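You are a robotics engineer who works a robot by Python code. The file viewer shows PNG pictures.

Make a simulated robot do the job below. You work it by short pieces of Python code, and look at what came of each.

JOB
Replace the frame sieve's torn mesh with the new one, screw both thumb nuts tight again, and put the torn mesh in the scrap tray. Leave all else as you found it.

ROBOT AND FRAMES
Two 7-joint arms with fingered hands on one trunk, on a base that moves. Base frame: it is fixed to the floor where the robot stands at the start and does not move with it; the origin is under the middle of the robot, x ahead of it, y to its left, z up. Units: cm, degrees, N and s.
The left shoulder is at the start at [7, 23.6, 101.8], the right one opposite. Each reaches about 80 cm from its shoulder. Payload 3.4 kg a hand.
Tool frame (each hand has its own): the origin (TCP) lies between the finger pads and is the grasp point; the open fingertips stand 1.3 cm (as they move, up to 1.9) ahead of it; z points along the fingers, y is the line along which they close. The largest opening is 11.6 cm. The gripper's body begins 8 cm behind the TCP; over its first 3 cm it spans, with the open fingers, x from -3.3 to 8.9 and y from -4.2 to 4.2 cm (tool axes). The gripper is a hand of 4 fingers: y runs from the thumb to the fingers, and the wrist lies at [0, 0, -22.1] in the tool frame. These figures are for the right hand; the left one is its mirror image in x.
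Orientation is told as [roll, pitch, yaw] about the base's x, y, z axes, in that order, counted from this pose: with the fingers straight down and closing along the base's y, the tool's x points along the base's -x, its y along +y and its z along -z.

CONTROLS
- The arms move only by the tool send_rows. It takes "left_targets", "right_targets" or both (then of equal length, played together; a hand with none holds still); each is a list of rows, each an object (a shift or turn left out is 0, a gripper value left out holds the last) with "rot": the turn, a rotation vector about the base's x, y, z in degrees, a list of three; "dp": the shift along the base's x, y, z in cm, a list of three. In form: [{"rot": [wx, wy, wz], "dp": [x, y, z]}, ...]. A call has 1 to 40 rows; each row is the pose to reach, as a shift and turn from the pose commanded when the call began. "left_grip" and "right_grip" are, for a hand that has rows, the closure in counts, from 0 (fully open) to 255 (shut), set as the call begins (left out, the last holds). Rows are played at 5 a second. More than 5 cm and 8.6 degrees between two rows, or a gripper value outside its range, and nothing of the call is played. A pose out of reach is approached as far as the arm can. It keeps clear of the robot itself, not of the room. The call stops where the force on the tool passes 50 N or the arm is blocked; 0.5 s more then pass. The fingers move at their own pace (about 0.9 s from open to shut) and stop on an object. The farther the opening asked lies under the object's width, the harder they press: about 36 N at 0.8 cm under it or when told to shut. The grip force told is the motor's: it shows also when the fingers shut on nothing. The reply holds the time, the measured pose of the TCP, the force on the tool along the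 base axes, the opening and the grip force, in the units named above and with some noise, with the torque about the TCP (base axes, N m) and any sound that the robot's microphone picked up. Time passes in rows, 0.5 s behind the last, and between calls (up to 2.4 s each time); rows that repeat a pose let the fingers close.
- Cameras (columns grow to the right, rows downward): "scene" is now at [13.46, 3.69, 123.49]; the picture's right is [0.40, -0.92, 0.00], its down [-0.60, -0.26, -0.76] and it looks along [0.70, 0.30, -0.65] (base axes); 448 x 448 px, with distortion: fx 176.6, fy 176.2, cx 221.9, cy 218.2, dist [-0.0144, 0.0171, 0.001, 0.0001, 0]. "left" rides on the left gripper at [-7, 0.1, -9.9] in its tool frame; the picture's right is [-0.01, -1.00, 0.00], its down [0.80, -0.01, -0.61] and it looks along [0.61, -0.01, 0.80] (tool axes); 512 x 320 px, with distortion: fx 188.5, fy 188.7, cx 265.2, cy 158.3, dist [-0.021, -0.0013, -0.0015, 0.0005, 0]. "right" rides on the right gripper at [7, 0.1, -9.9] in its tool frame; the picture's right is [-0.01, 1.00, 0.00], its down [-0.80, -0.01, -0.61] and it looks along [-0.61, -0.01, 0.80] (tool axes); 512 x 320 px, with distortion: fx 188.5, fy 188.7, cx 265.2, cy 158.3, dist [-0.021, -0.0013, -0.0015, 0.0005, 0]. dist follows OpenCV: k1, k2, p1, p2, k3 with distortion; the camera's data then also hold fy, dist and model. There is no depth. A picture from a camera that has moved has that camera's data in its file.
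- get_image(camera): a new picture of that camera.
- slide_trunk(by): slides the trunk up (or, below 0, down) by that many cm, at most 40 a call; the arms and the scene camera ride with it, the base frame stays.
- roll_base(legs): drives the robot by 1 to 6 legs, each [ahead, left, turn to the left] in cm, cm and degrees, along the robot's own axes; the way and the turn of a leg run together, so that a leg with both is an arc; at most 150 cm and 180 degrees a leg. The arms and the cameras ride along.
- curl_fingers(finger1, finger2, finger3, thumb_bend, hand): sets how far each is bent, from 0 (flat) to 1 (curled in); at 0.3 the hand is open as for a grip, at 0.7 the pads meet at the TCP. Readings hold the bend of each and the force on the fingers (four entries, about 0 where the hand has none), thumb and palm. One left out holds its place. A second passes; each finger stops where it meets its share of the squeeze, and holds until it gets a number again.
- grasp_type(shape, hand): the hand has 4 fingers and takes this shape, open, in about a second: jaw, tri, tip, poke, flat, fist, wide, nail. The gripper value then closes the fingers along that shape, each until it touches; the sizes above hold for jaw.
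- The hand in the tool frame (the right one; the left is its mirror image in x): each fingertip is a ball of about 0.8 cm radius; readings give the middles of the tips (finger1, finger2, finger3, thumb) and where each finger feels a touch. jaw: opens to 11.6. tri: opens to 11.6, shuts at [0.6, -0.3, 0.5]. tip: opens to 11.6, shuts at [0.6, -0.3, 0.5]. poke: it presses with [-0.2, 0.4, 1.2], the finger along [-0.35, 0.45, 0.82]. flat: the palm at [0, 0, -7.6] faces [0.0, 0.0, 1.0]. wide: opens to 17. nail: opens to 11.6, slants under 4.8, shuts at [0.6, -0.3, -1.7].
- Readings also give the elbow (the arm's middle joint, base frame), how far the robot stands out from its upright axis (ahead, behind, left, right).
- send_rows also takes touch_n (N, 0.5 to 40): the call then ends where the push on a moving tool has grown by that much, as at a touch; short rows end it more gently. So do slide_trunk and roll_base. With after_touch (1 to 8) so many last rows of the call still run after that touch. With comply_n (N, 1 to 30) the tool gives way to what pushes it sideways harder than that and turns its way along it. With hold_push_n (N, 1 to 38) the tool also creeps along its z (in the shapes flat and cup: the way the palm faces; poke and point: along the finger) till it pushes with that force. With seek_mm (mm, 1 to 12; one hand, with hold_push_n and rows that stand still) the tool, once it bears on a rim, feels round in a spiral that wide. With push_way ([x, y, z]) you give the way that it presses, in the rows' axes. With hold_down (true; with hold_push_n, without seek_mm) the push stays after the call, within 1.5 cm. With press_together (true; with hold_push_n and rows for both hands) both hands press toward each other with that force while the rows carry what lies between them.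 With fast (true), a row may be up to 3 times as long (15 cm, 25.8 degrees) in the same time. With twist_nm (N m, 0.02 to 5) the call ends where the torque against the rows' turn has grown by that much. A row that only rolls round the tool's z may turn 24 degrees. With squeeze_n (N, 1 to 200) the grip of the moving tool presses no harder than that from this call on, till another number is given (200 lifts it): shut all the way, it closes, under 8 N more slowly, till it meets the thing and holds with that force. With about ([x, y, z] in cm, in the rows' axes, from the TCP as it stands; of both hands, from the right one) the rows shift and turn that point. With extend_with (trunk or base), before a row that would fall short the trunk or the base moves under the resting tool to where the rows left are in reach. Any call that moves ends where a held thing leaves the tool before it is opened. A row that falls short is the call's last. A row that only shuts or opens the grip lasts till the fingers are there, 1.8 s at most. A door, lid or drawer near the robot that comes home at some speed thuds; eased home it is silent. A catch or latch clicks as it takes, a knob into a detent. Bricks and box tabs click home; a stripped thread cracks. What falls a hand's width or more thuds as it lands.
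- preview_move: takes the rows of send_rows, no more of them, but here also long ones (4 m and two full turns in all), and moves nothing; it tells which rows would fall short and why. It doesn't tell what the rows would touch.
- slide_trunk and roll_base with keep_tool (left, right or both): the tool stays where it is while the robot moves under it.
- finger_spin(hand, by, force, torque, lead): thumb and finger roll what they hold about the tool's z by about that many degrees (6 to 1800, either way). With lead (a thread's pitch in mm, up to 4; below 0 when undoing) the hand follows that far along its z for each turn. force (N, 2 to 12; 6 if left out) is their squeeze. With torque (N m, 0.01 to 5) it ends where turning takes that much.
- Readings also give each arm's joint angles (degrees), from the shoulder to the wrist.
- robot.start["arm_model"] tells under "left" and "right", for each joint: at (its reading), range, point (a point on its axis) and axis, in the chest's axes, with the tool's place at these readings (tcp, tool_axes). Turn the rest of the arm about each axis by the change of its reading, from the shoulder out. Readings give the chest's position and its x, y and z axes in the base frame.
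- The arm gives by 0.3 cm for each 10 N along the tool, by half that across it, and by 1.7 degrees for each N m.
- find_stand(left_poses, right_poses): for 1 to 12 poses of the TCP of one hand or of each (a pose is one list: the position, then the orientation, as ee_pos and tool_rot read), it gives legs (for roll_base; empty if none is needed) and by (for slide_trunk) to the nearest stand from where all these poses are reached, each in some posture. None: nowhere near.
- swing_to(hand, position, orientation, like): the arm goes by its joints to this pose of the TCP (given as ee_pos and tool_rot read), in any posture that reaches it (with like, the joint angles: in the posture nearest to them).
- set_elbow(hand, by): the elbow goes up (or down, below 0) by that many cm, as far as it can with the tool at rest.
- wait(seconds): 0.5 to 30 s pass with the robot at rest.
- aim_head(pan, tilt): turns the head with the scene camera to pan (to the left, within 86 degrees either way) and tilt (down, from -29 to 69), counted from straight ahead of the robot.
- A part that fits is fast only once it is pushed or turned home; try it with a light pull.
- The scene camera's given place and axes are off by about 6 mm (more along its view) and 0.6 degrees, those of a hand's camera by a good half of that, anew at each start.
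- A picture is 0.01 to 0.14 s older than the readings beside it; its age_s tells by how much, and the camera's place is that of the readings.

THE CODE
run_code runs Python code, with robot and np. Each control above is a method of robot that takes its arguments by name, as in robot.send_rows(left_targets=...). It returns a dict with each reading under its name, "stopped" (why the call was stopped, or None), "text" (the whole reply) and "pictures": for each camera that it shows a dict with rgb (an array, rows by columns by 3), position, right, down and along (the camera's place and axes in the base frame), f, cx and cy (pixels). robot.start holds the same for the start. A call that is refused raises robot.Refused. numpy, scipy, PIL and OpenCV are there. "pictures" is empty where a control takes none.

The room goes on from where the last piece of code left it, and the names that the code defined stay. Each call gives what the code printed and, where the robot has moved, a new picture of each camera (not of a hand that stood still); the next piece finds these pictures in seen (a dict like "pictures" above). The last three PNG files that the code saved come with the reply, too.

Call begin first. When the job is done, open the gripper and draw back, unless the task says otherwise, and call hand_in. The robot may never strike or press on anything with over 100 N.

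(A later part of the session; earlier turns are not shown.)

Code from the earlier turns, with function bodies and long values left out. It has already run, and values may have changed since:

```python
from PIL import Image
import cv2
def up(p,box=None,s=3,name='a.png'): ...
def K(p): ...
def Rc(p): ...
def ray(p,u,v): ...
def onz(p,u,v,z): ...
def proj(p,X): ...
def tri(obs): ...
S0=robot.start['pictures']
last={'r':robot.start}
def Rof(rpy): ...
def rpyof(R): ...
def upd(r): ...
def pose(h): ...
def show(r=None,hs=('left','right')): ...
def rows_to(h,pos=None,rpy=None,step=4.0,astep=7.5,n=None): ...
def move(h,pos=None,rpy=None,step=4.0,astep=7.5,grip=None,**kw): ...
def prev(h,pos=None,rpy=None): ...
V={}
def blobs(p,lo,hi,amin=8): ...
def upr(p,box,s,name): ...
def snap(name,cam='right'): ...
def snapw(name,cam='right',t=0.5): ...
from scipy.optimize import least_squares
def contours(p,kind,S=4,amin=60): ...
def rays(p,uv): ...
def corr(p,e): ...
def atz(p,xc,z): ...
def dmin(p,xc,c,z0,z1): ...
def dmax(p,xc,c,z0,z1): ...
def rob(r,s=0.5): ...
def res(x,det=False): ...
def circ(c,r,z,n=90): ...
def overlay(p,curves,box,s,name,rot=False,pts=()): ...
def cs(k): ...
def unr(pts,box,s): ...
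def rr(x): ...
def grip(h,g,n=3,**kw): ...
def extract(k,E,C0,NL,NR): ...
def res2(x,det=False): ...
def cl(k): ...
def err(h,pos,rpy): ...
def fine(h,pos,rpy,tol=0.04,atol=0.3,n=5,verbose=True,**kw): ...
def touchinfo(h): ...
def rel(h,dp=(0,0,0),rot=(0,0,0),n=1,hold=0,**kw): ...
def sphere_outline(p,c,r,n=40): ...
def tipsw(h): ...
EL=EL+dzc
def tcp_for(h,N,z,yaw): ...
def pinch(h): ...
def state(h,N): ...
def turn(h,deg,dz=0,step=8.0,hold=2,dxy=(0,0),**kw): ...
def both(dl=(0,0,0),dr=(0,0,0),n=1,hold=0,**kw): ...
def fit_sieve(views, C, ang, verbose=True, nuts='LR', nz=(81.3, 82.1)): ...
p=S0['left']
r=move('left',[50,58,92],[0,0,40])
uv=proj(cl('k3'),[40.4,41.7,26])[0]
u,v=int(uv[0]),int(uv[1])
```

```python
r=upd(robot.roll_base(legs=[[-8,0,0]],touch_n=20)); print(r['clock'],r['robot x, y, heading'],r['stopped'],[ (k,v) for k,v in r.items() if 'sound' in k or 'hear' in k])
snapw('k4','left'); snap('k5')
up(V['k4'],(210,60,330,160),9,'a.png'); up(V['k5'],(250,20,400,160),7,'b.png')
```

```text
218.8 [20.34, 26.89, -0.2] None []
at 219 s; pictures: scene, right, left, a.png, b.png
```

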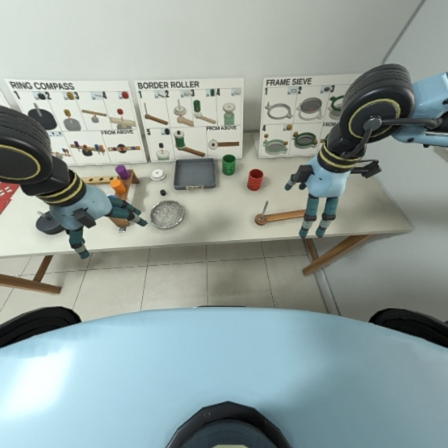

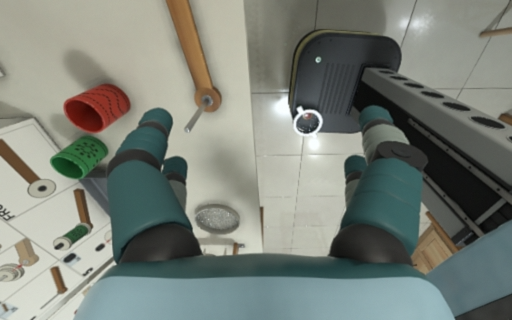

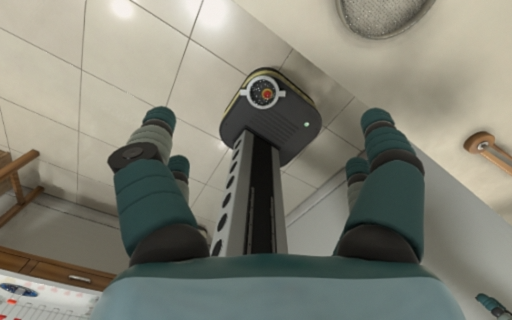

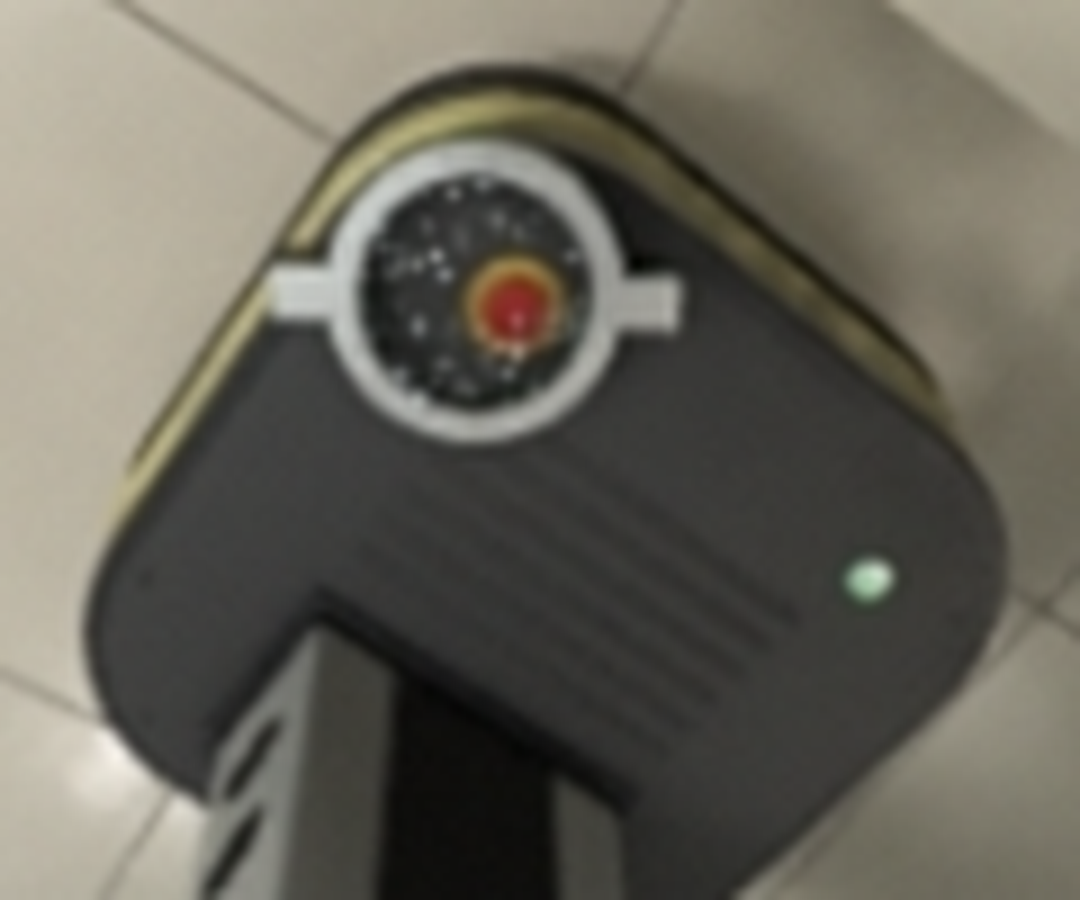

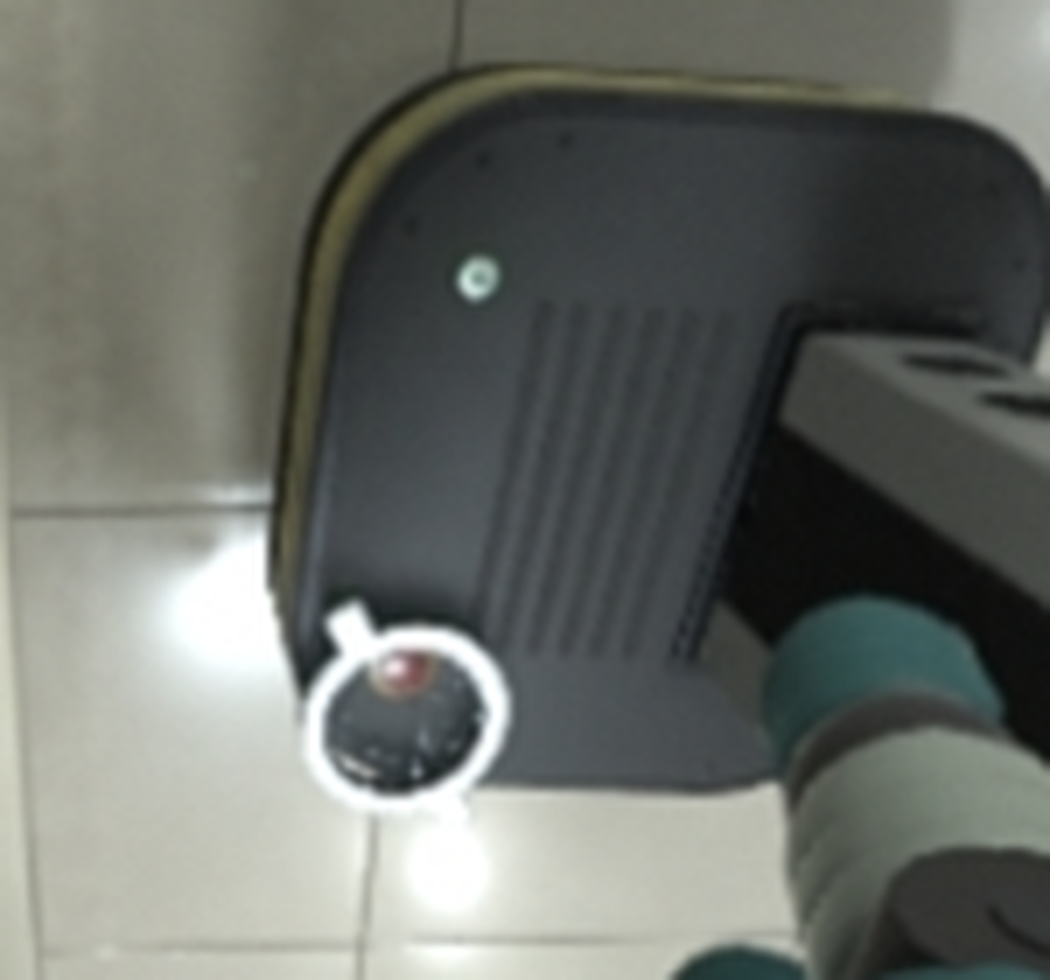

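```python
r=upd(robot.roll_base(legs=[[-40,0,0]],touch_n=20)); print(r['clock'],r['robot x, y, heading'],r['stopped'],[ (k,v) for k,v in r.items() if 'sound' in k or 'hear' in k])
snapw('k6','left'); snap('k7'); show()
print(r['stands out'],r['chest position'])
for n,a,b in [('c',(262.5,91.8),(307.8,122.2))]:
    print(tri([(cl('k6'),*a),(cs('k7'),*b)]))
```

```text
227.6 [-19.22, 27.15, -0.2] None []
t 228.1 stopped None
  left [11.09, 52.44, 97.79] [-0.2, 0.2, 36.2] F [0.3, -0.1, -0.3] T [0.0, 0.01, 0.0] w 11.59 gf 0.0 J [70.8, 82.6, -57.9, 143.6, 99.1, -99.4, -172.4]
  right [16.48, 8.07, 99.92] [-0.1, 0.1, 92.9] F [0.2, -0.1, 0.0] T [0.0, 0.03, 0.01] w 11.52 gf 0.1 J [126.3, 58.3, -113.2, 129.9, -70.7, 84.9, 63.9]
[43.3, 26.3, 57.0, 52.2] [-19.07, 27.0, 114.94]
(array([-5.6 , 41.66, 27.99]), [0.14, 0.14])
at 228 s; pictures: scene, right, left
```

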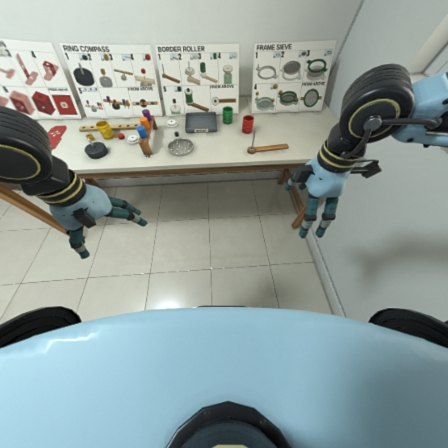

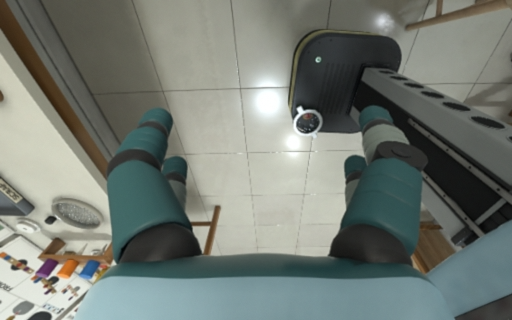

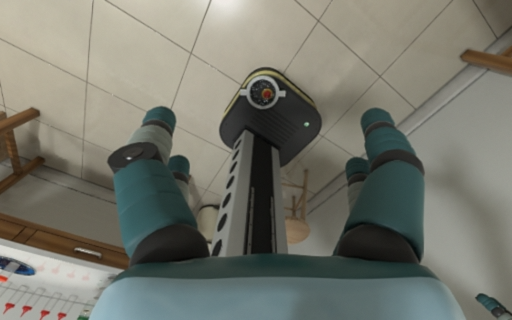

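```python
for yaw in (-54,126):
    print(yaw,robot.find_stand(left_poses=[[-5.6,41.7,28,0,0,yaw],[-5.6,41.7,40,0,0,yaw]])['text'])
r=move('right',[22,0,100],[0,0,93])
r=move('left',[20,55,95],[0,0,126]); show(r)
r=upd(robot.slide_trunk(by=-20)); show(r); print(r['chest position'])
prev('left',[5,50,50],[0,0,126])
prev('left',[-5.6,41.7,40],[0,0,126])
prev('left',[-5.6,41.7,28],[0,0,126])
```

```text
-54 legs: []
by: -20.0
126 legs: []
by: -20.0
t 232.3 stopped None
  left [19.82, 55.03, 95.08] [0.3, -0.1, 126.0] F [0.0, 0.1, 0.3] T [-0.04, 0.01, 0.02] w 11.59 gf 0.0 J [66.4, 72.8, -59.9, 123.9, 88.7, -99.9, -94.6]
  right [21.89, -0.06, 99.92] [0.0, 0.1, 92.9] F [0.0, 0.4, 0.7] T [0.03, 0.0, 0.0] w 11.52 gf 0.1 J [124.0, 66.7, -114.7, 117.9, -75.5, 90.1, 45.4]
t 235.3 stopped None
  left [19.78, 54.99, 75.04] [0.2, 0.0, 125.9] F [-0.5, 0.4, -1.1] T [0.02, -0.04, 0.0] w 11.59 gf 0.1 J [68.6, 73.2, -62.4, 124.0, 89.0, -99.1, -94.6]
  right [21.66, 0.15, 79.99] [-0.1, 0.0, 92.9] F [0.3, 0.0, -0.5] T [-0.01, 0.0, -0.01] w 11.52 gf 0.1 J [125.4, 66.3, -116.3, 118.0, -75.1, 89.4, 45.4]
[-19.09, 26.87, 94.96]
every row is in reach
left fingertips at the last pose, as now bent (base frame): [[-1.4, 47.6, 49.5], [0.9, 44.6, 49.4], [11.5, 52.4, 49.5], [9.3, 55.4, 49.5]]
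every row is in reach
left fingertips at the last pose, as now bent (base frame): [[-12.0, 39.3, 39.5], [-9.7, 36.3, 39.4], [0.9, 44.1, 39.5], [-1.3, 47.1, 39.5]]
every row is in reach
left fingertips at the last pose, as now bent (base frame): [[-12.0, 39.3, 27.5], [-9.7, 36.3, 27.4], [0.9, 44.1, 27.5], [-1.3, 47.1, 27.5]]
at 235 s; pictures: scene, right, left
```

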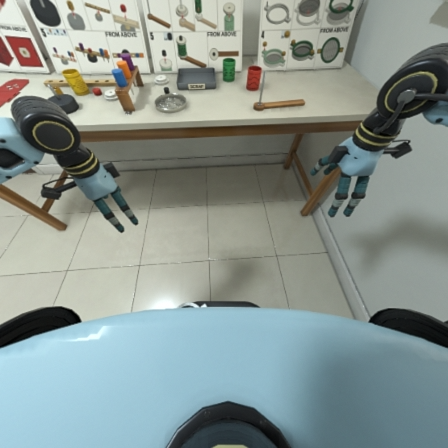

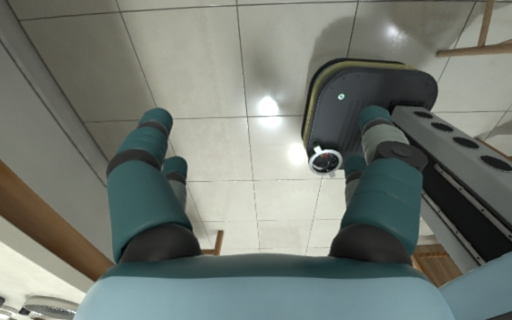

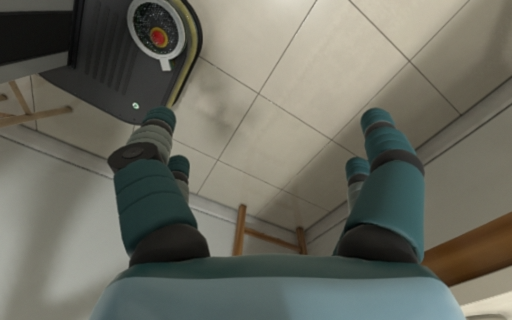

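```python
r=move('left',[8,55,52],[0,0,126]); show(r,['left'])
r=move('left',[-4,47,43],[0,0,126]); show(r,['left']); snapw('n0','left'); print(r['left_elbow'])
r=move('left',[-5,42,42],[0,0,190]); show(r,['left']); snapw('n1','left')
def zoom(k,E,X,half=(70,55),s=9,name='a.png',curves=()):
    p=corr(V[k],E); uv=proj(p,X)[0]; u,v=int(round(uv[0])),int(round(uv[1])); box=(u-half[0],v-half[1],u+half[0],v+half[1]); overlay(p,curves,box,s,name); print(k,box,s); return box
zoom('n0',EL,[-5.6,41.7,28],(110,80),6,'a.png');zoom('n1',EL,[-5.6,41.7,28],(110,80),6,'b.png')
```

```text
t 238.0 stopped None
  left [8.29, 54.89, 51.78] [-0.4, -0.2, 126.0] F [0.7, -0.1, -0.6] T [-0.01, 0.06, -0.01] w 11.59 gf 0.0 J [37.4, 79.0, -83.0, 130.7, 50.2, -64.6, -83.3]
t 239.6 stopped None
  left [-4.41, 47.14, 43.3] [-0.1, 0.0, 126.2] F [0.5, 0.2, -0.4] T [-0.01, 0.04, -0.02] w 11.59 gf 0.1 J [22.5, 62.4, -98.4, 127.9, 16.4, -65.2, -56.8]
[-6.51, 73.23, 80.88]
t 242.4 stopped None
  left [-4.81, 41.91, 41.72] [0.0, -0.3, -170.0] F [-0.5, 0.1, 0.1] T [0.03, 0.0, 0.03] w 11.59 gf 0.0 J [7.3, 50.8, -83.4, 122.7, 13.0, -73.0, 2.0]
n0 (126, 28, 346, 188) 6
n1 (155, -1, 375, 159) 6
at 243 s; pictures: scene, left, a.png, b.png
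```

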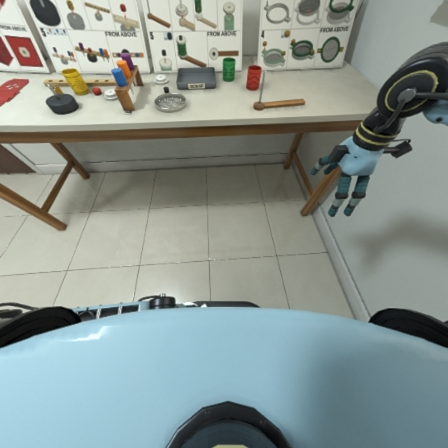

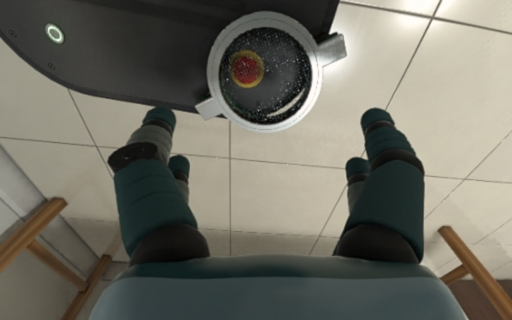

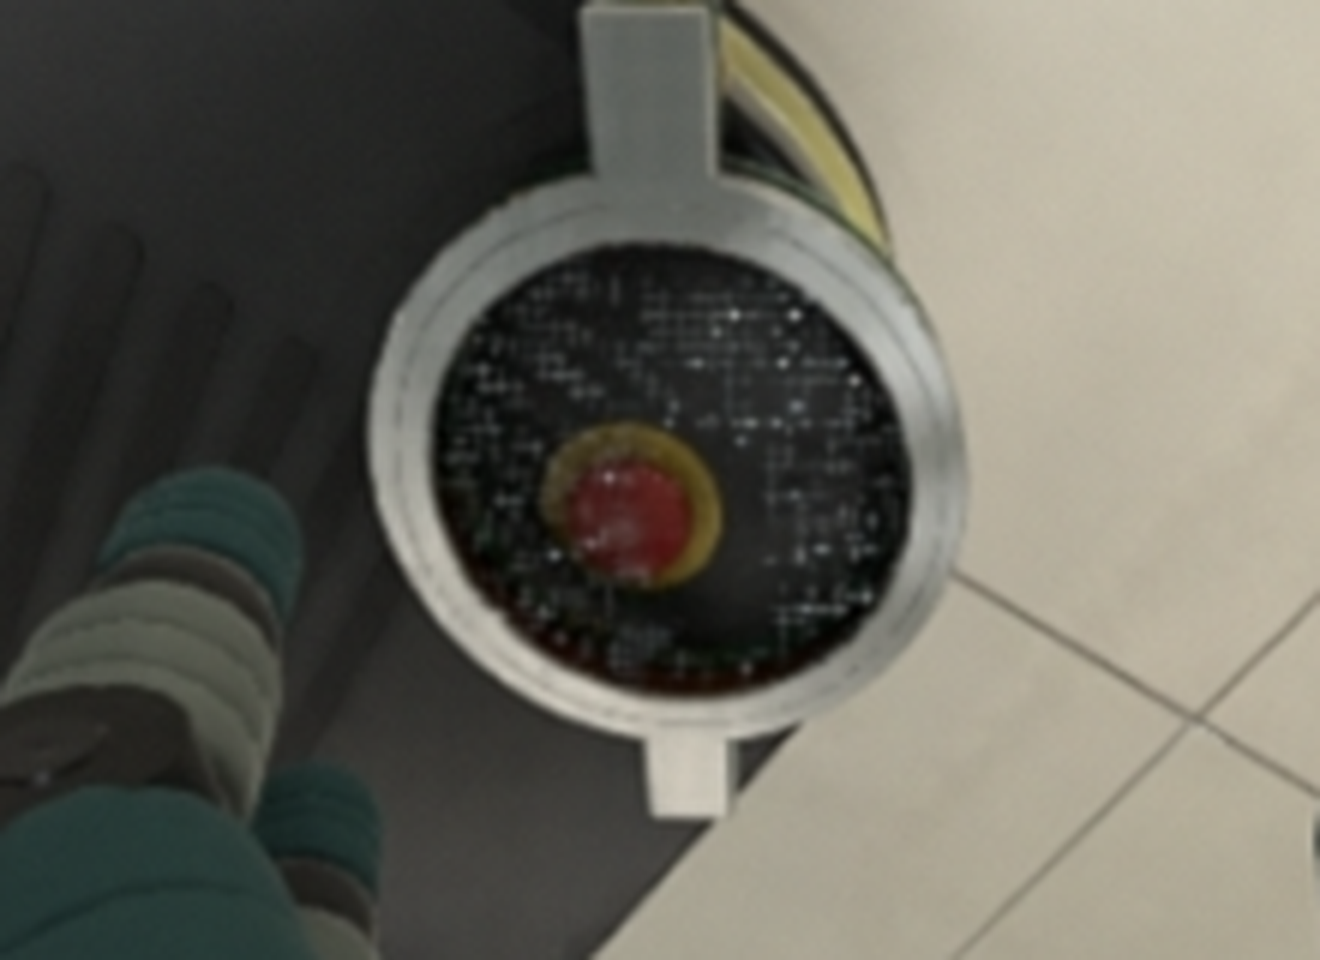

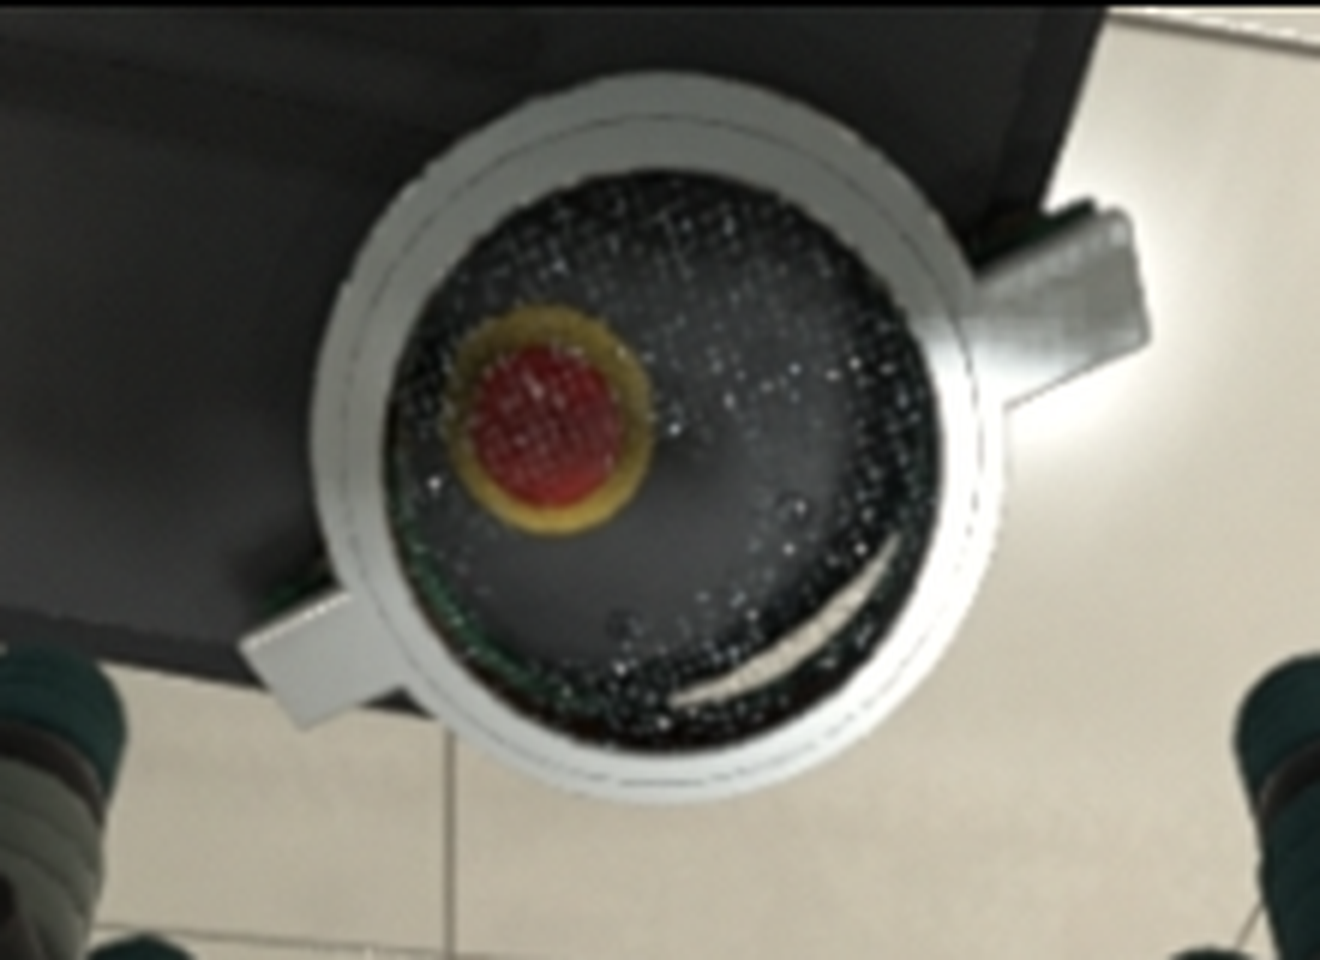

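```python
def unz(pts,box,s): return [(box[0]+X/s-0.5,box[1]+Y/s-0.5) for X,Y in pts]
b0=(126,28);b1=(155,-1)
c0=unz([(582,8),(712,8),(652,815),(733,815)],b0,6); c1=unz([(1128,212),(1150,342),(240,642),(303,728)],b1,6)
E4=[]
for a,b in zip(c0,c1):
    X,e=tri([(cl('n0'),*a),(cl('n1'),*b)]); print(X,e); E4.append(X)
O={'n0':unz([(368,430),(395,320),(500,205),(560,180),(770,190),(900,280),(960,400),(965,500),(940,600),(850,695),(780,730),(600,730),(480,650),(400,550)],b0,6),
'n1':unz([(665,70),(520,105),(420,180),(345,290),(311,430),(330,560),(460,740),(560,785),(680,803),(800,775),(930,670),(990,540),(880,150),(780,95)],b1,6)}
I={'n0':unz([(650,245),(432,450),(912,490),(690,695),(500,295),(820,305),(520,630),(850,630)],b0,6),
'n1':unz([(665,170),(388,460),(943,470),(675,755),(470,260),(860,250),(480,680),(860,675)],b1,6)}
def onplane(p,uv,c,n):
    d=rays(p,uv)@Rc(p); t=((c-p['position'])@n)/(d@n); return p['position']+d*t[:,None]
def f(z):
    c=z[:3]; n=np.array([z[3],z[4],1]); n/=np.linalg.norm(n); o=[]
    for k in O:
        o+=[np.linalg.norm(onplane(cl(k),O[k],c,n)-c,axis=1)-z[5],np.linalg.norm(onplane(cl(k),I[k],c,n)-c,axis=1)-z[6]]
    o.append((onplane(cl('n0'),c0,c,n)-onplane(cl('n1'),c1,c,n)).ravel())
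    return np.concatenate(o)
s=least_squares(f,[-5.6,41.7,28,0,0,6.9,5.5]); print(s.x,np.abs(s.fun).mean()); SV=s.x
n=np.array([SV[3],SV[4],1]); n/=np.linalg.norm(n); P4=onplane(cl('n1'),c1,SV[:3],n); print(P4, 'tilt',np.degrees(np.arccos(n[2])))
ea=(P4[0]+P4[1]-P4[2]-P4[3]); ea/=np.linalg.norm(ea); print(ea,np.degrees(np.arctan2(ea[1],ea[0])))
```

```text
[-11.76  48.91  28.64] [0.03, 0.03]
[-9.86 50.3  28.35] [0.04, 0.04]
[-0.74 33.14 28.59] [0.0, 0.0]
[ 1.15 34.47 28.5 ] [0.0, 0.0]
[-5.32 41.73 28.55 -0.01 -0.    6.97  5.59] 0.05262857701915651
[[-11.78  48.97  28.49]
 [ -9.91  50.25  28.51]
 [ -0.74  33.14  28.59]
 [  1.09  34.5   28.62]] tilt 0.6803469159458373
[-0.57  0.82 -0.01] 124.91623119853521
at 243 s; pictures: none, as the robot has not moved
```

```python
r=move('left',[-5.3,41.7,44],[0,0,125])
r=upd(robot.grasp_type(shape='wide',hand='left')); r=upd(robot.wait(seconds=1)); print(r['left_width'],r['left_fingertips'])
r=upd(robot.grasp_type(shape='wide',hand='right'))
prev('right',[22,15,70],[0,0,0])
r=move('right',[25,15,72],[0,0,20]); show(r)
r=upd(robot.aim_head(pan=-10,tilt=45))
ims=[]
for g in (0,40,60,80):
    r=grip('right',g,n=4); print(g,r['right_width'],r['right_fingertips'],r['right_bend'])
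    ims.append(robot.get_image(camera='right')['pictures']['right']['rgb'])
    if g==60: snap('w','scene')
Image.fromarray(np.vstack([np.hstack(ims[:2]),np.hstack(ims[2:])])).save('a.png')
zoom('w',np.zeros(6),[25,15,78],(60,60),8,'b.png')
```

```text
17.02 [[-1.89, 9.58, -1.38], [1.85, 9.5, -1.44], [1.83, -9.38, -1.32], [-1.87, -9.32, -1.36]]
every row is in reach
right fingertips at the last pose, as now bent (base frame): [[20.0, 24.4, 71.4], [23.8, 24.2, 71.3], [23.9, 5.9, 71.2], [20.2, 5.6, 71.4]]
t 250.6 stopped None
  left [-5.34, 41.78, 44.15] [0.2, 0.2, 125.3] F [0.5, -0.4, 0.2] T [-0.01, -0.01, -0.01] w 17.02 gf 0.0 J [22.7, 51.9, -99.7, 127.5, 15.5, -74.0, -52.7]
  right [24.95, 14.97, 72.12] [-0.1, 0.3, 19.7] F [-0.5, -0.1, -0.3] T [0.04, 0.02, 0.0] w 16.89 gf 0.1 J [114.3, 34.1, -119.2, 107.0, -74.3, 70.8, 135.0]
0 16.89 [[1.95, 9.41, -1.35], [-1.9, 9.12, -1.1], [-1.95, -9.51, -1.38], [1.8, -9.46, -1.38]] [0.0, 0.01, 0.0, 0.0]
40 14.36 [[1.86, 7.9, -0.34], [-1.9, 7.91, -0.4], [-1.89, -7.96, -0.45], [1.78, -7.83, -0.38]] [0.16, 0.16, 0.16, 0.32]
60 13.17 [[1.84, 7.31, 0.12], [-1.93, 7.31, 0.04], [-1.93, -7.19, 0.14], [1.79, -7.24, 0.08]] [0.23, 0.23, 0.23, 0.31]
80 11.56 [[1.91, 6.56, 0.5], [-1.86, 6.64, 0.49], [-1.8, -6.62, 0.47], [1.76, -6.67, 0.46]] [0.3, 0.3, 0.3, 0.28]
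w (179, 174, 299, 294) 8
at 257 s; pictures: scene, right, left, a.png, b.png
```

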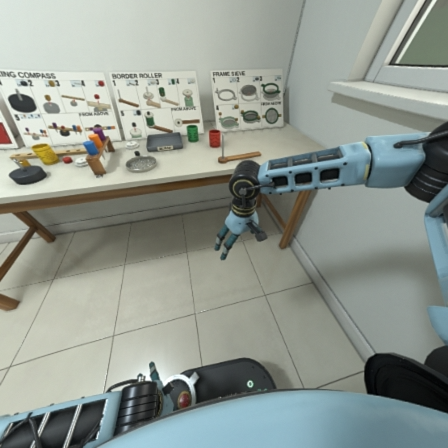

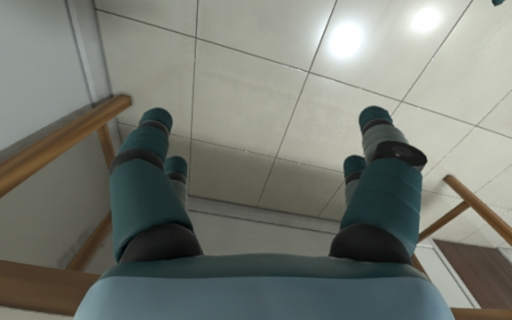

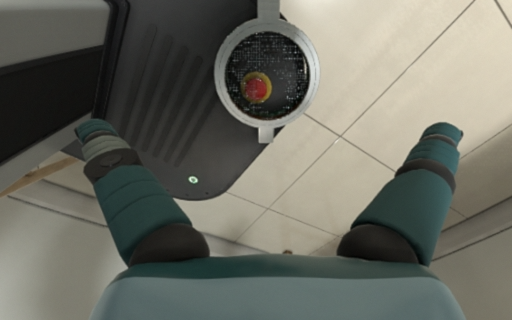

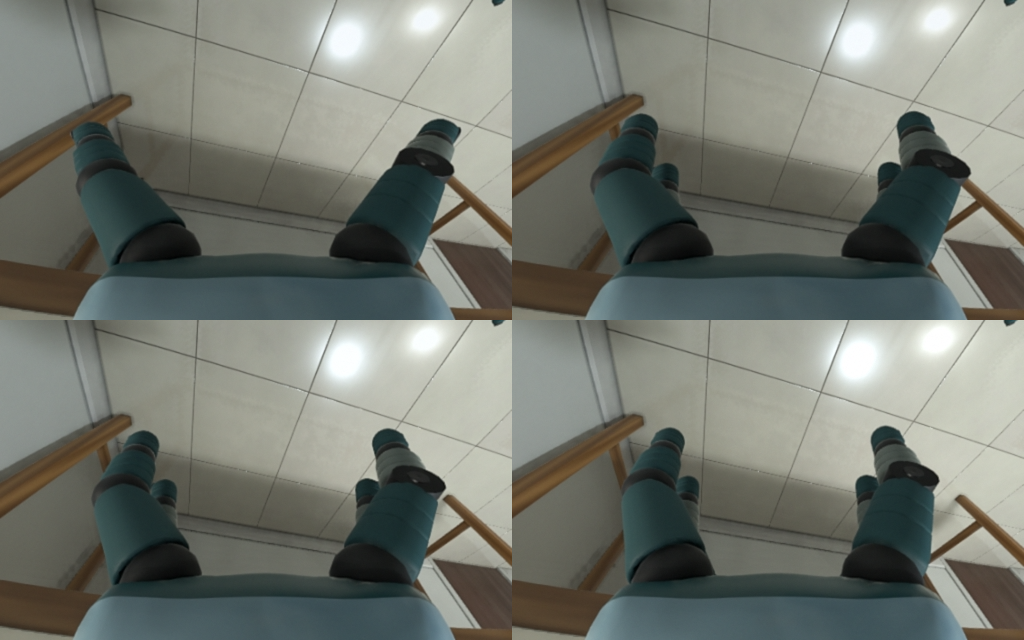

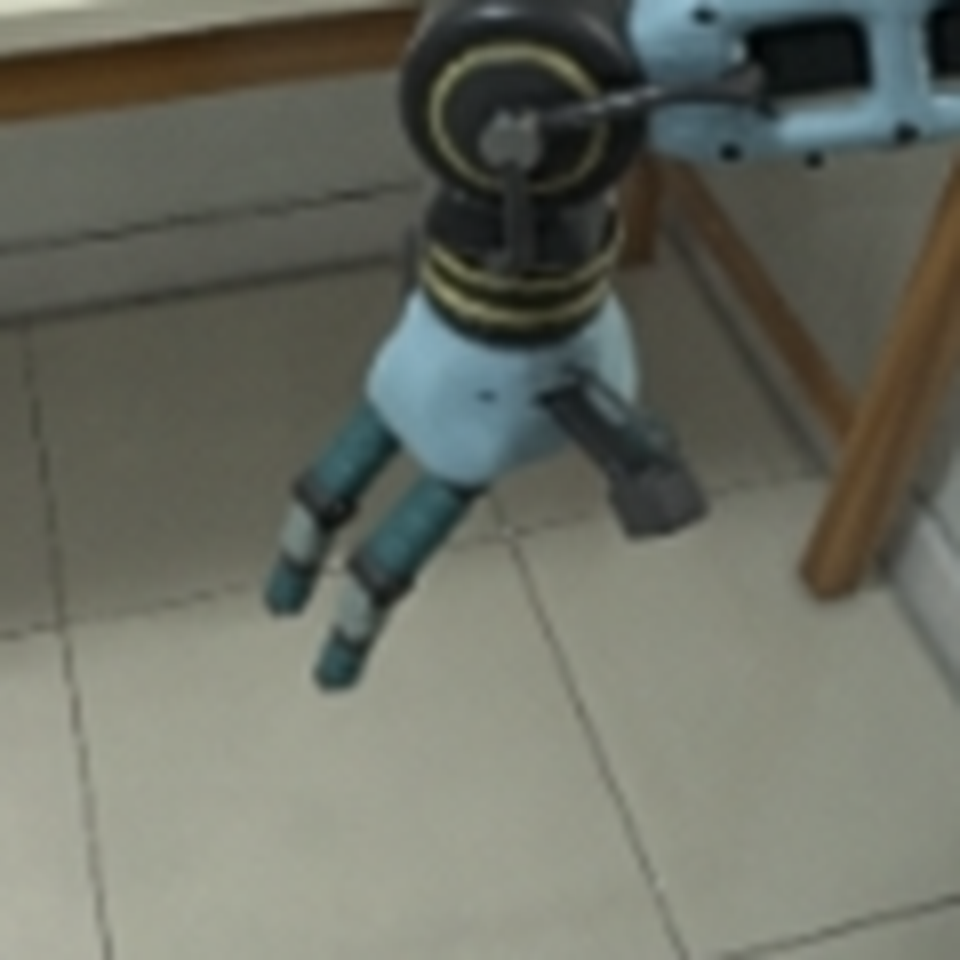

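```python
r=upd(robot.aim_head(pan=15,tilt=60))
r=grip('left',12,n=2)
T=[SV[0],SV[1],33]; r=move('left',T,[0,0,125],step=2); show(r,['left'])
T=[SV[0],SV[1],28.05]; r=move('left',T,[0,0,125],step=0.8,touch_n=4); show(r,['left']); fine('left',T,[0,0,125],tol=0.1,atol=0.6,n=3)
snapw('n2','left'); show(None,['left']); touchinfo('left')
overlay(cl('n2'),[circ(SV[:2],6.97,28.55),circ(SV[:2],5.59,28.55)],(60,20,470,260),3.2,'a.png')
```

```text
t 260.8 stopped None
  left [-5.29, 41.64, 33.03] [0.2, 0.1, 125.3] F [0.3, 0.5, 0.4] T [0.02, -0.03, 0.02] w 16.23 gf 0.1 J [18.1, 40.6, -100.2, 100.2, 13.3, -58.1, -53.8]
t 263.2 stopped None
  left [-5.12, 41.71, 28.01] [0.3, 0.1, 124.7] F [-0.2, -0.6, -0.4] T [-0.02, 0.01, 0.0] w 16.23 gf 0.0 J [16.2, 34.3, -100.3, 86.0, 13.3, -50.3, -55.0]
  err [-0.2   0.02  0.04] [ 0.25 -0.19  0.3 ]
  err [0.12 0.01 0.02] [-0.34  0.13  0.2 ]
  err [-0.07 -0.06 -0.09] [ 0.19  0.25 -0.4 ]
t 265.3 stopped None
  left [-5.45, 41.7, 28.06] [-0.1, -0.1, 124.7] F [0.3, 0.1, 0.1] T [0.0, 0.02, -0.01] w 16.23 gf 0.1 J [16.0, 34.1, -100.3, 86.0, 12.7, -50.6, -54.6]
  ff [0.0, 0.1, 0.0, 0.0, 0.0, 0.0] tips [[-1.91, 9.0, -1.08], [1.89, 9.01, -1.06], [1.91, -8.99, -0.98], [-1.85, -8.9, -0.92]] mean [-0.14, -0.3, 0.39]
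at 265 s; pictures: scene, left, a.png
```

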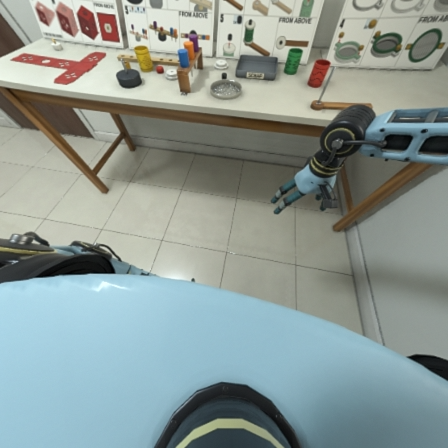

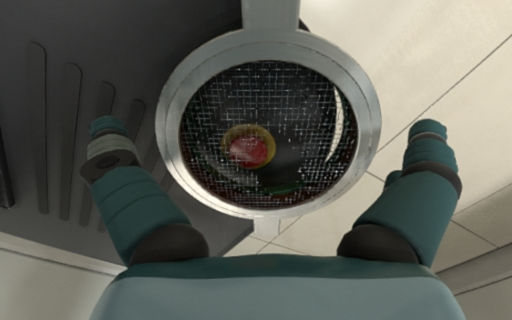

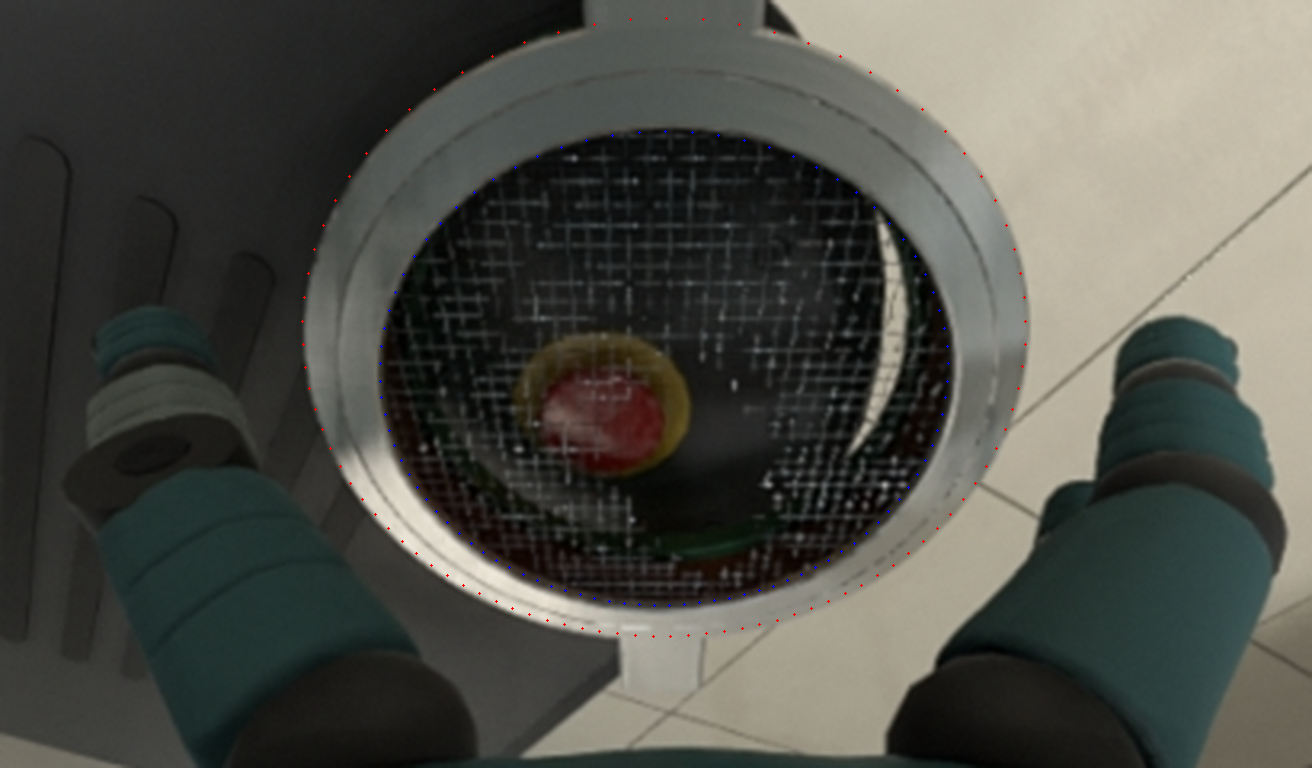

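```python
r=grip('left',100,n=8,squeeze_n=6); show(r,['left']); touchinfo('left')
r=grip('left',100,n=6,squeeze_n=14); show(r,['left']); touchinfo('left')
snapw('n3','left'); touchinfo('left')
overlay(cl('n3'),[circ(SV[:2],6.97,28.55),circ(SV[:2],5.59,28.55)],(60,20,470,260),3.2,'a.png')
```

```text
t 267.5 stopped None
  left [-5.33, 41.84, 28.24] [-0.2, -0.1, 124.7] F [-0.1, 1.6, 2.8] T [0.03, -0.04, -0.01] w 13.29 gf 5.7 J [16.0, 34.3, -100.3, 86.2, 12.6, -50.9, -54.6]
  ff [4.0, 6.4, 4.8, 0.0, 7.0, 0.0] tips [[-1.92, 7.45, -0.14], [1.85, 7.53, -0.01], [1.9, -7.38, -0.01], [-1.96, -7.26, 0.15]] mean [0.31, 0.76, 2.25]
  touch tool [[-1.68, 6.7, -0.52], [1.75, 6.82, -0.52], [1.83, -6.66, -0.33], [-1.68, -6.42, -0.45]] world [[-11.8, 39.41, 28.74], [-9.94, 36.52, 28.73], [1.19, 44.13, 28.59], [-1.01, 46.87, 28.72]]
t 268.8 stopped None
  left [-5.23, 41.95, 28.29] [-0.2, -0.1, 124.7] F [-0.3, 2.5, 5.7] T [0.03, -0.05, 0.01] w 13.21 gf 14.1 J [16.0, 34.4, -100.3, 86.4, 12.6, -50.9, -54.5]
  ff [11.1, 14.8, 12.0, 0.0, 15.4, 0.1] tips [[-1.89, 7.38, 0.02], [1.98, 7.52, -0.01], [1.89, -7.36, -0.03], [-1.85, -7.09, 0.12]] mean [0.33, 1.66, 4.83]
  touch tool [[-1.69, 6.69, -0.49], [1.75, 6.82, -0.6], [1.85, -6.62, -0.39], [-1.63, -6.5, -0.33]] world [[-11.69, 39.53, 28.76], [-9.84, 36.63, 28.86], [1.27, 44.2, 28.7], [-0.81, 46.99, 28.65]]
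  ff [11.1, 14.8, 12.1, 0.1, 15.5, 0.0] tips [[-1.89, 7.38, 0.02], [1.98, 7.52, -0.01], [1.89, -7.36, -0.03], [-1.85, -7.09, 0.12]] mean [0.52, 1.99, 5.59]
  touch tool [[-1.65, 6.74, -0.47], [1.82, 6.82, -0.47], [1.77, -6.57, -0.38], [-1.67, -6.42, -0.49]] world [[-11.71, 39.47, 28.74], [-9.8, 36.57, 28.73], [1.18, 44.23, 28.69], [-0.9, 46.98, 28.81]]
at 269 s; pictures: scene, left, a.png
```

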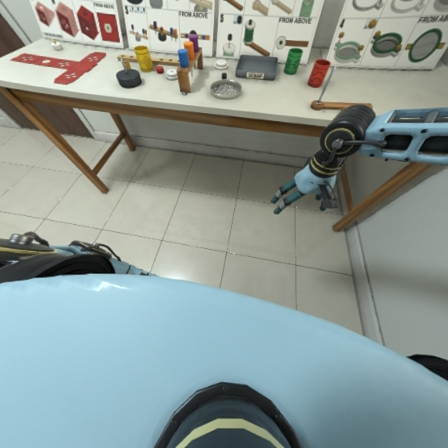

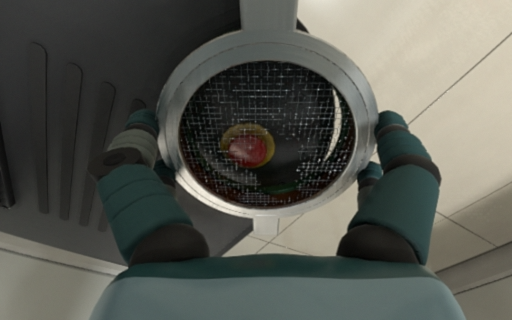

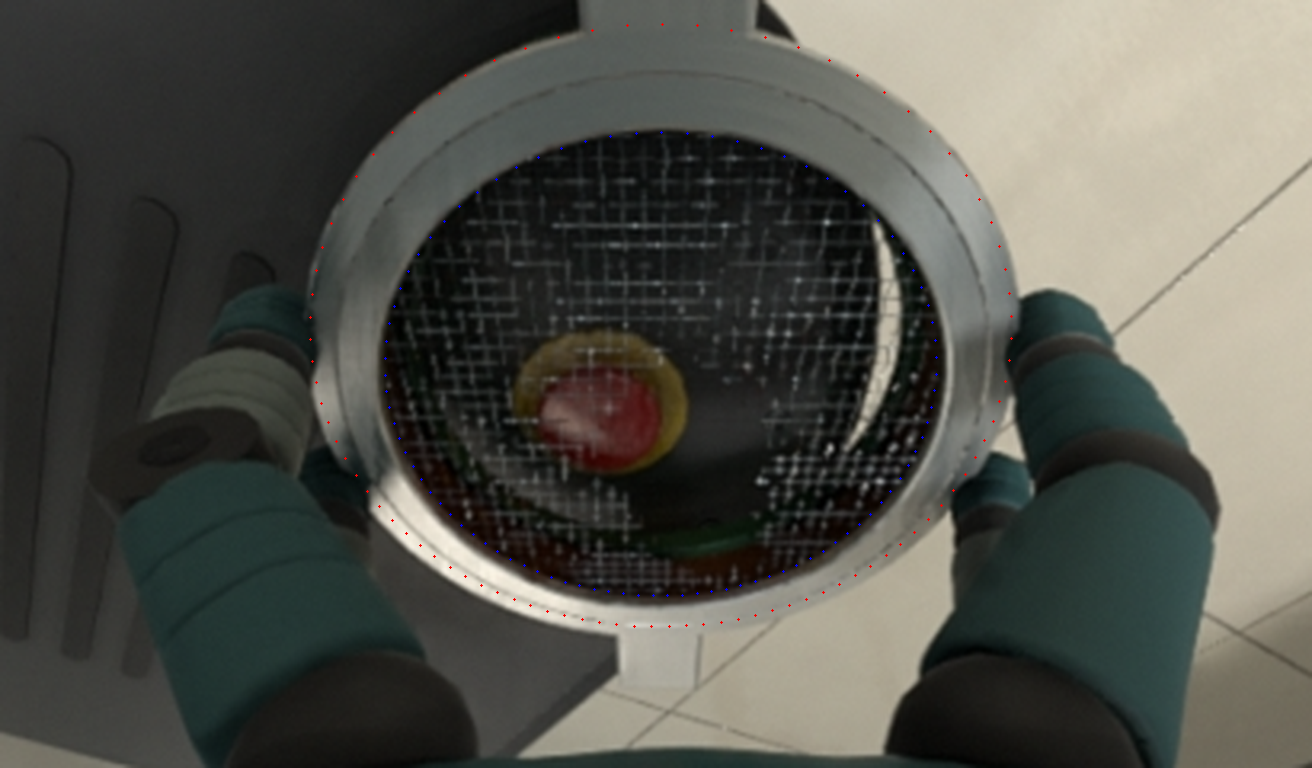

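```python
def ringedge(k):
    g=cv2.cvtColor(V[k]['rgb'],cv2.COLOR_RGB2GRAY).astype(float)[:,255:275].mean(1); d=np.gradient(g)
    out=[]
    for a,b,sg in ((50,80,-1),(195,222,1)):
        i=a+np.argmax(sg*d[a:b]); y0,y1,y2=sg*d[i-1:i+2]; out.append(round(i+0.5*(y0-y2)/(y0-2*y1+y2),2))
    return out
print(ringedge('n3'))
r=rel('left',(0,0,0.9),n=4,hold=2); show(r,['left']); touchinfo('left'); snap('n4','left'); print(ringedge('n4'))
for i in range(3):
    snapw('n4','left',3); print(ringedge('n4'),last['r']['left_mean force'],last['r']['left_width'],last['r']['left_touch'])
```

```text
[np.float64(60.18), np.float64(208.93)]
t 270.7 stopped None
  left [-5.43, 41.72, 28.93] [-0.1, -0.1, 124.7] F [1.1, 0.1, -3.8] T [-0.02, 0.0, -0.01] w 13.13 gf 13.9 J [16.3, 35.5, -100.3, 88.9, 12.7, -52.2, -54.5]
  ff [10.0, 14.3, 10.4, 0.1, 13.8, 0.1] tips [[-1.88, 7.24, -0.01], [1.84, 7.42, 0.01], [1.95, -7.13, 0.13], [-2.04, -7.15, 0.22]] mean [0.36, -0.03, -3.41]
  touch tool [[-1.63, 6.7, -0.26], [1.85, 6.88, -0.3], [1.79, -6.61, -0.17], [-1.72, -6.55, -0.24]] world [[-11.87, 39.25, 29.18], [-10.03, 36.28, 29.21], [1.02, 44.01, 29.11], [-1.02, 46.86, 29.18]]
[np.float64(59.86), np.float64(207.2)]
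[np.float64(60.79), np.float64(205.55)] [0.01, 0.1, -3.95] 13.28 [[-1.75, 6.73, -0.22], [1.79, 6.84, -0.19], [1.84, -6.6, -0.07], [-1.71, -6.54, -0.27]]
[np.float64(60.95), np.float64(205.09)] [0.06, -0.13, -3.64] 13.26 [[-1.7, 6.74, -0.3], [1.76, 6.81, -0.19], [1.75, -6.63, -0.08], [-1.69, -6.54, -0.19]]
[np.float64(61.34), np.float64(203.94)] [0.01, 0.02, -3.72] 13.13 [[-1.68, 6.68, -0.18], [1.81, 6.83, -0.02], [1.81, -6.64, -0.02], [-1.7, -6.45, -0.11]]
at 280 s; pictures: scene, left
```

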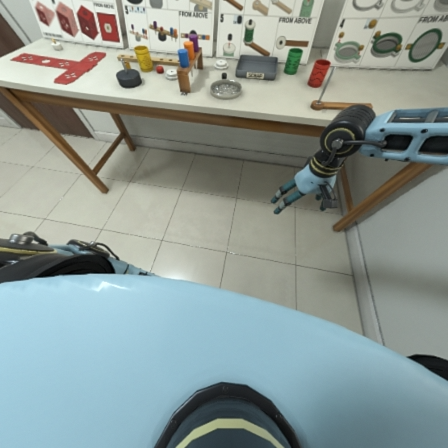

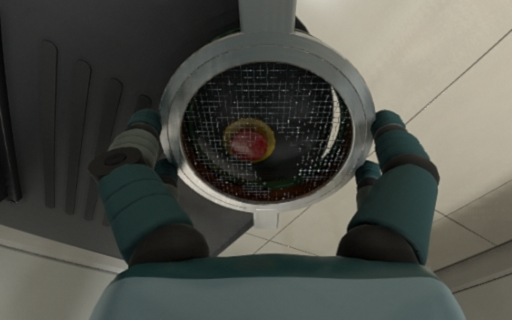

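```python
print(last['r']['clock'])
r=rel('left',(0,0,-0.35),n=2,hold=3); show(r,['left']); touchinfo('left')
r=grip('left',100,n=3,squeeze_n=4); touchinfo('left')
r=grip('left',12,n=6); show(r,['left']); snapw('n5','left')
overlay(cl('n5'),[circ(SV[:2],6.97,28.55),circ(SV[:2],5.59,28.55)],(60,20,470,260),3.2,'a.png')
```

```text
279.7
t 280.7 stopped None
  left [-5.48, 41.69, 28.75] [0.0, -0.2, 124.7] F [-0.7, -0.5, -2.3] T [-0.06, 0.02, -0.02] w 13.08 gf 13.9 J [16.1, 34.7, -100.2, 87.7, 12.8, -52.1, -54.6]
  ff [8.1, 16.2, 8.9, 0.1, 15.2, 0.0] tips [[-1.88, 7.19, 0.01], [1.96, 7.29, -0.11], [1.95, -7.13, 0.13], [-1.97, -7.01, 0.19]] mean [-0.5, 0.41, -1.62]
  touch tool [[-1.75, 6.78, -0.02], [1.8, 6.82, 0.01], [1.85, -6.59, -0.03], [-1.7, -6.31, -0.04]] world [[-12.05, 39.27, 28.78], [-10.06, 36.33, 28.73], [0.99, 43.92, 28.77], [-1.26, 46.68, 28.8]]
  ff [0.8, 5.6, 1.8, 0.0, 5.1, 0.0] tips [[-1.91, 7.31, 0.04], [1.85, 7.38, 0.01], [1.89, -7.27, 0.09], [-1.86, -7.1, 0.19]] mean [-0.76, 0.54, -1.61]
  touch tool [[-1.56, 6.63, 0.11], [1.82, 6.77, 0.18], [1.88, -6.59, 0.05], [-1.59, -6.58, -0.02]] world [[-11.81, 39.19, 28.68], [-10.0, 36.33, 28.59], [1.0, 43.91, 28.72], [-0.98, 46.75, 28.81]]
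t 284.0 stopped None
  left [-5.43, 41.78, 28.4] [-0.2, -0.4, 124.6] F [0.0, 0.3, 0.3] T [-0.01, 0.0, -0.01] w 16.19 gf 0.2 J [16.1, 34.5, -100.2, 87.4, 12.9, -52.1, -54.7]
at 285 s; pictures: scene, left, a.png
```

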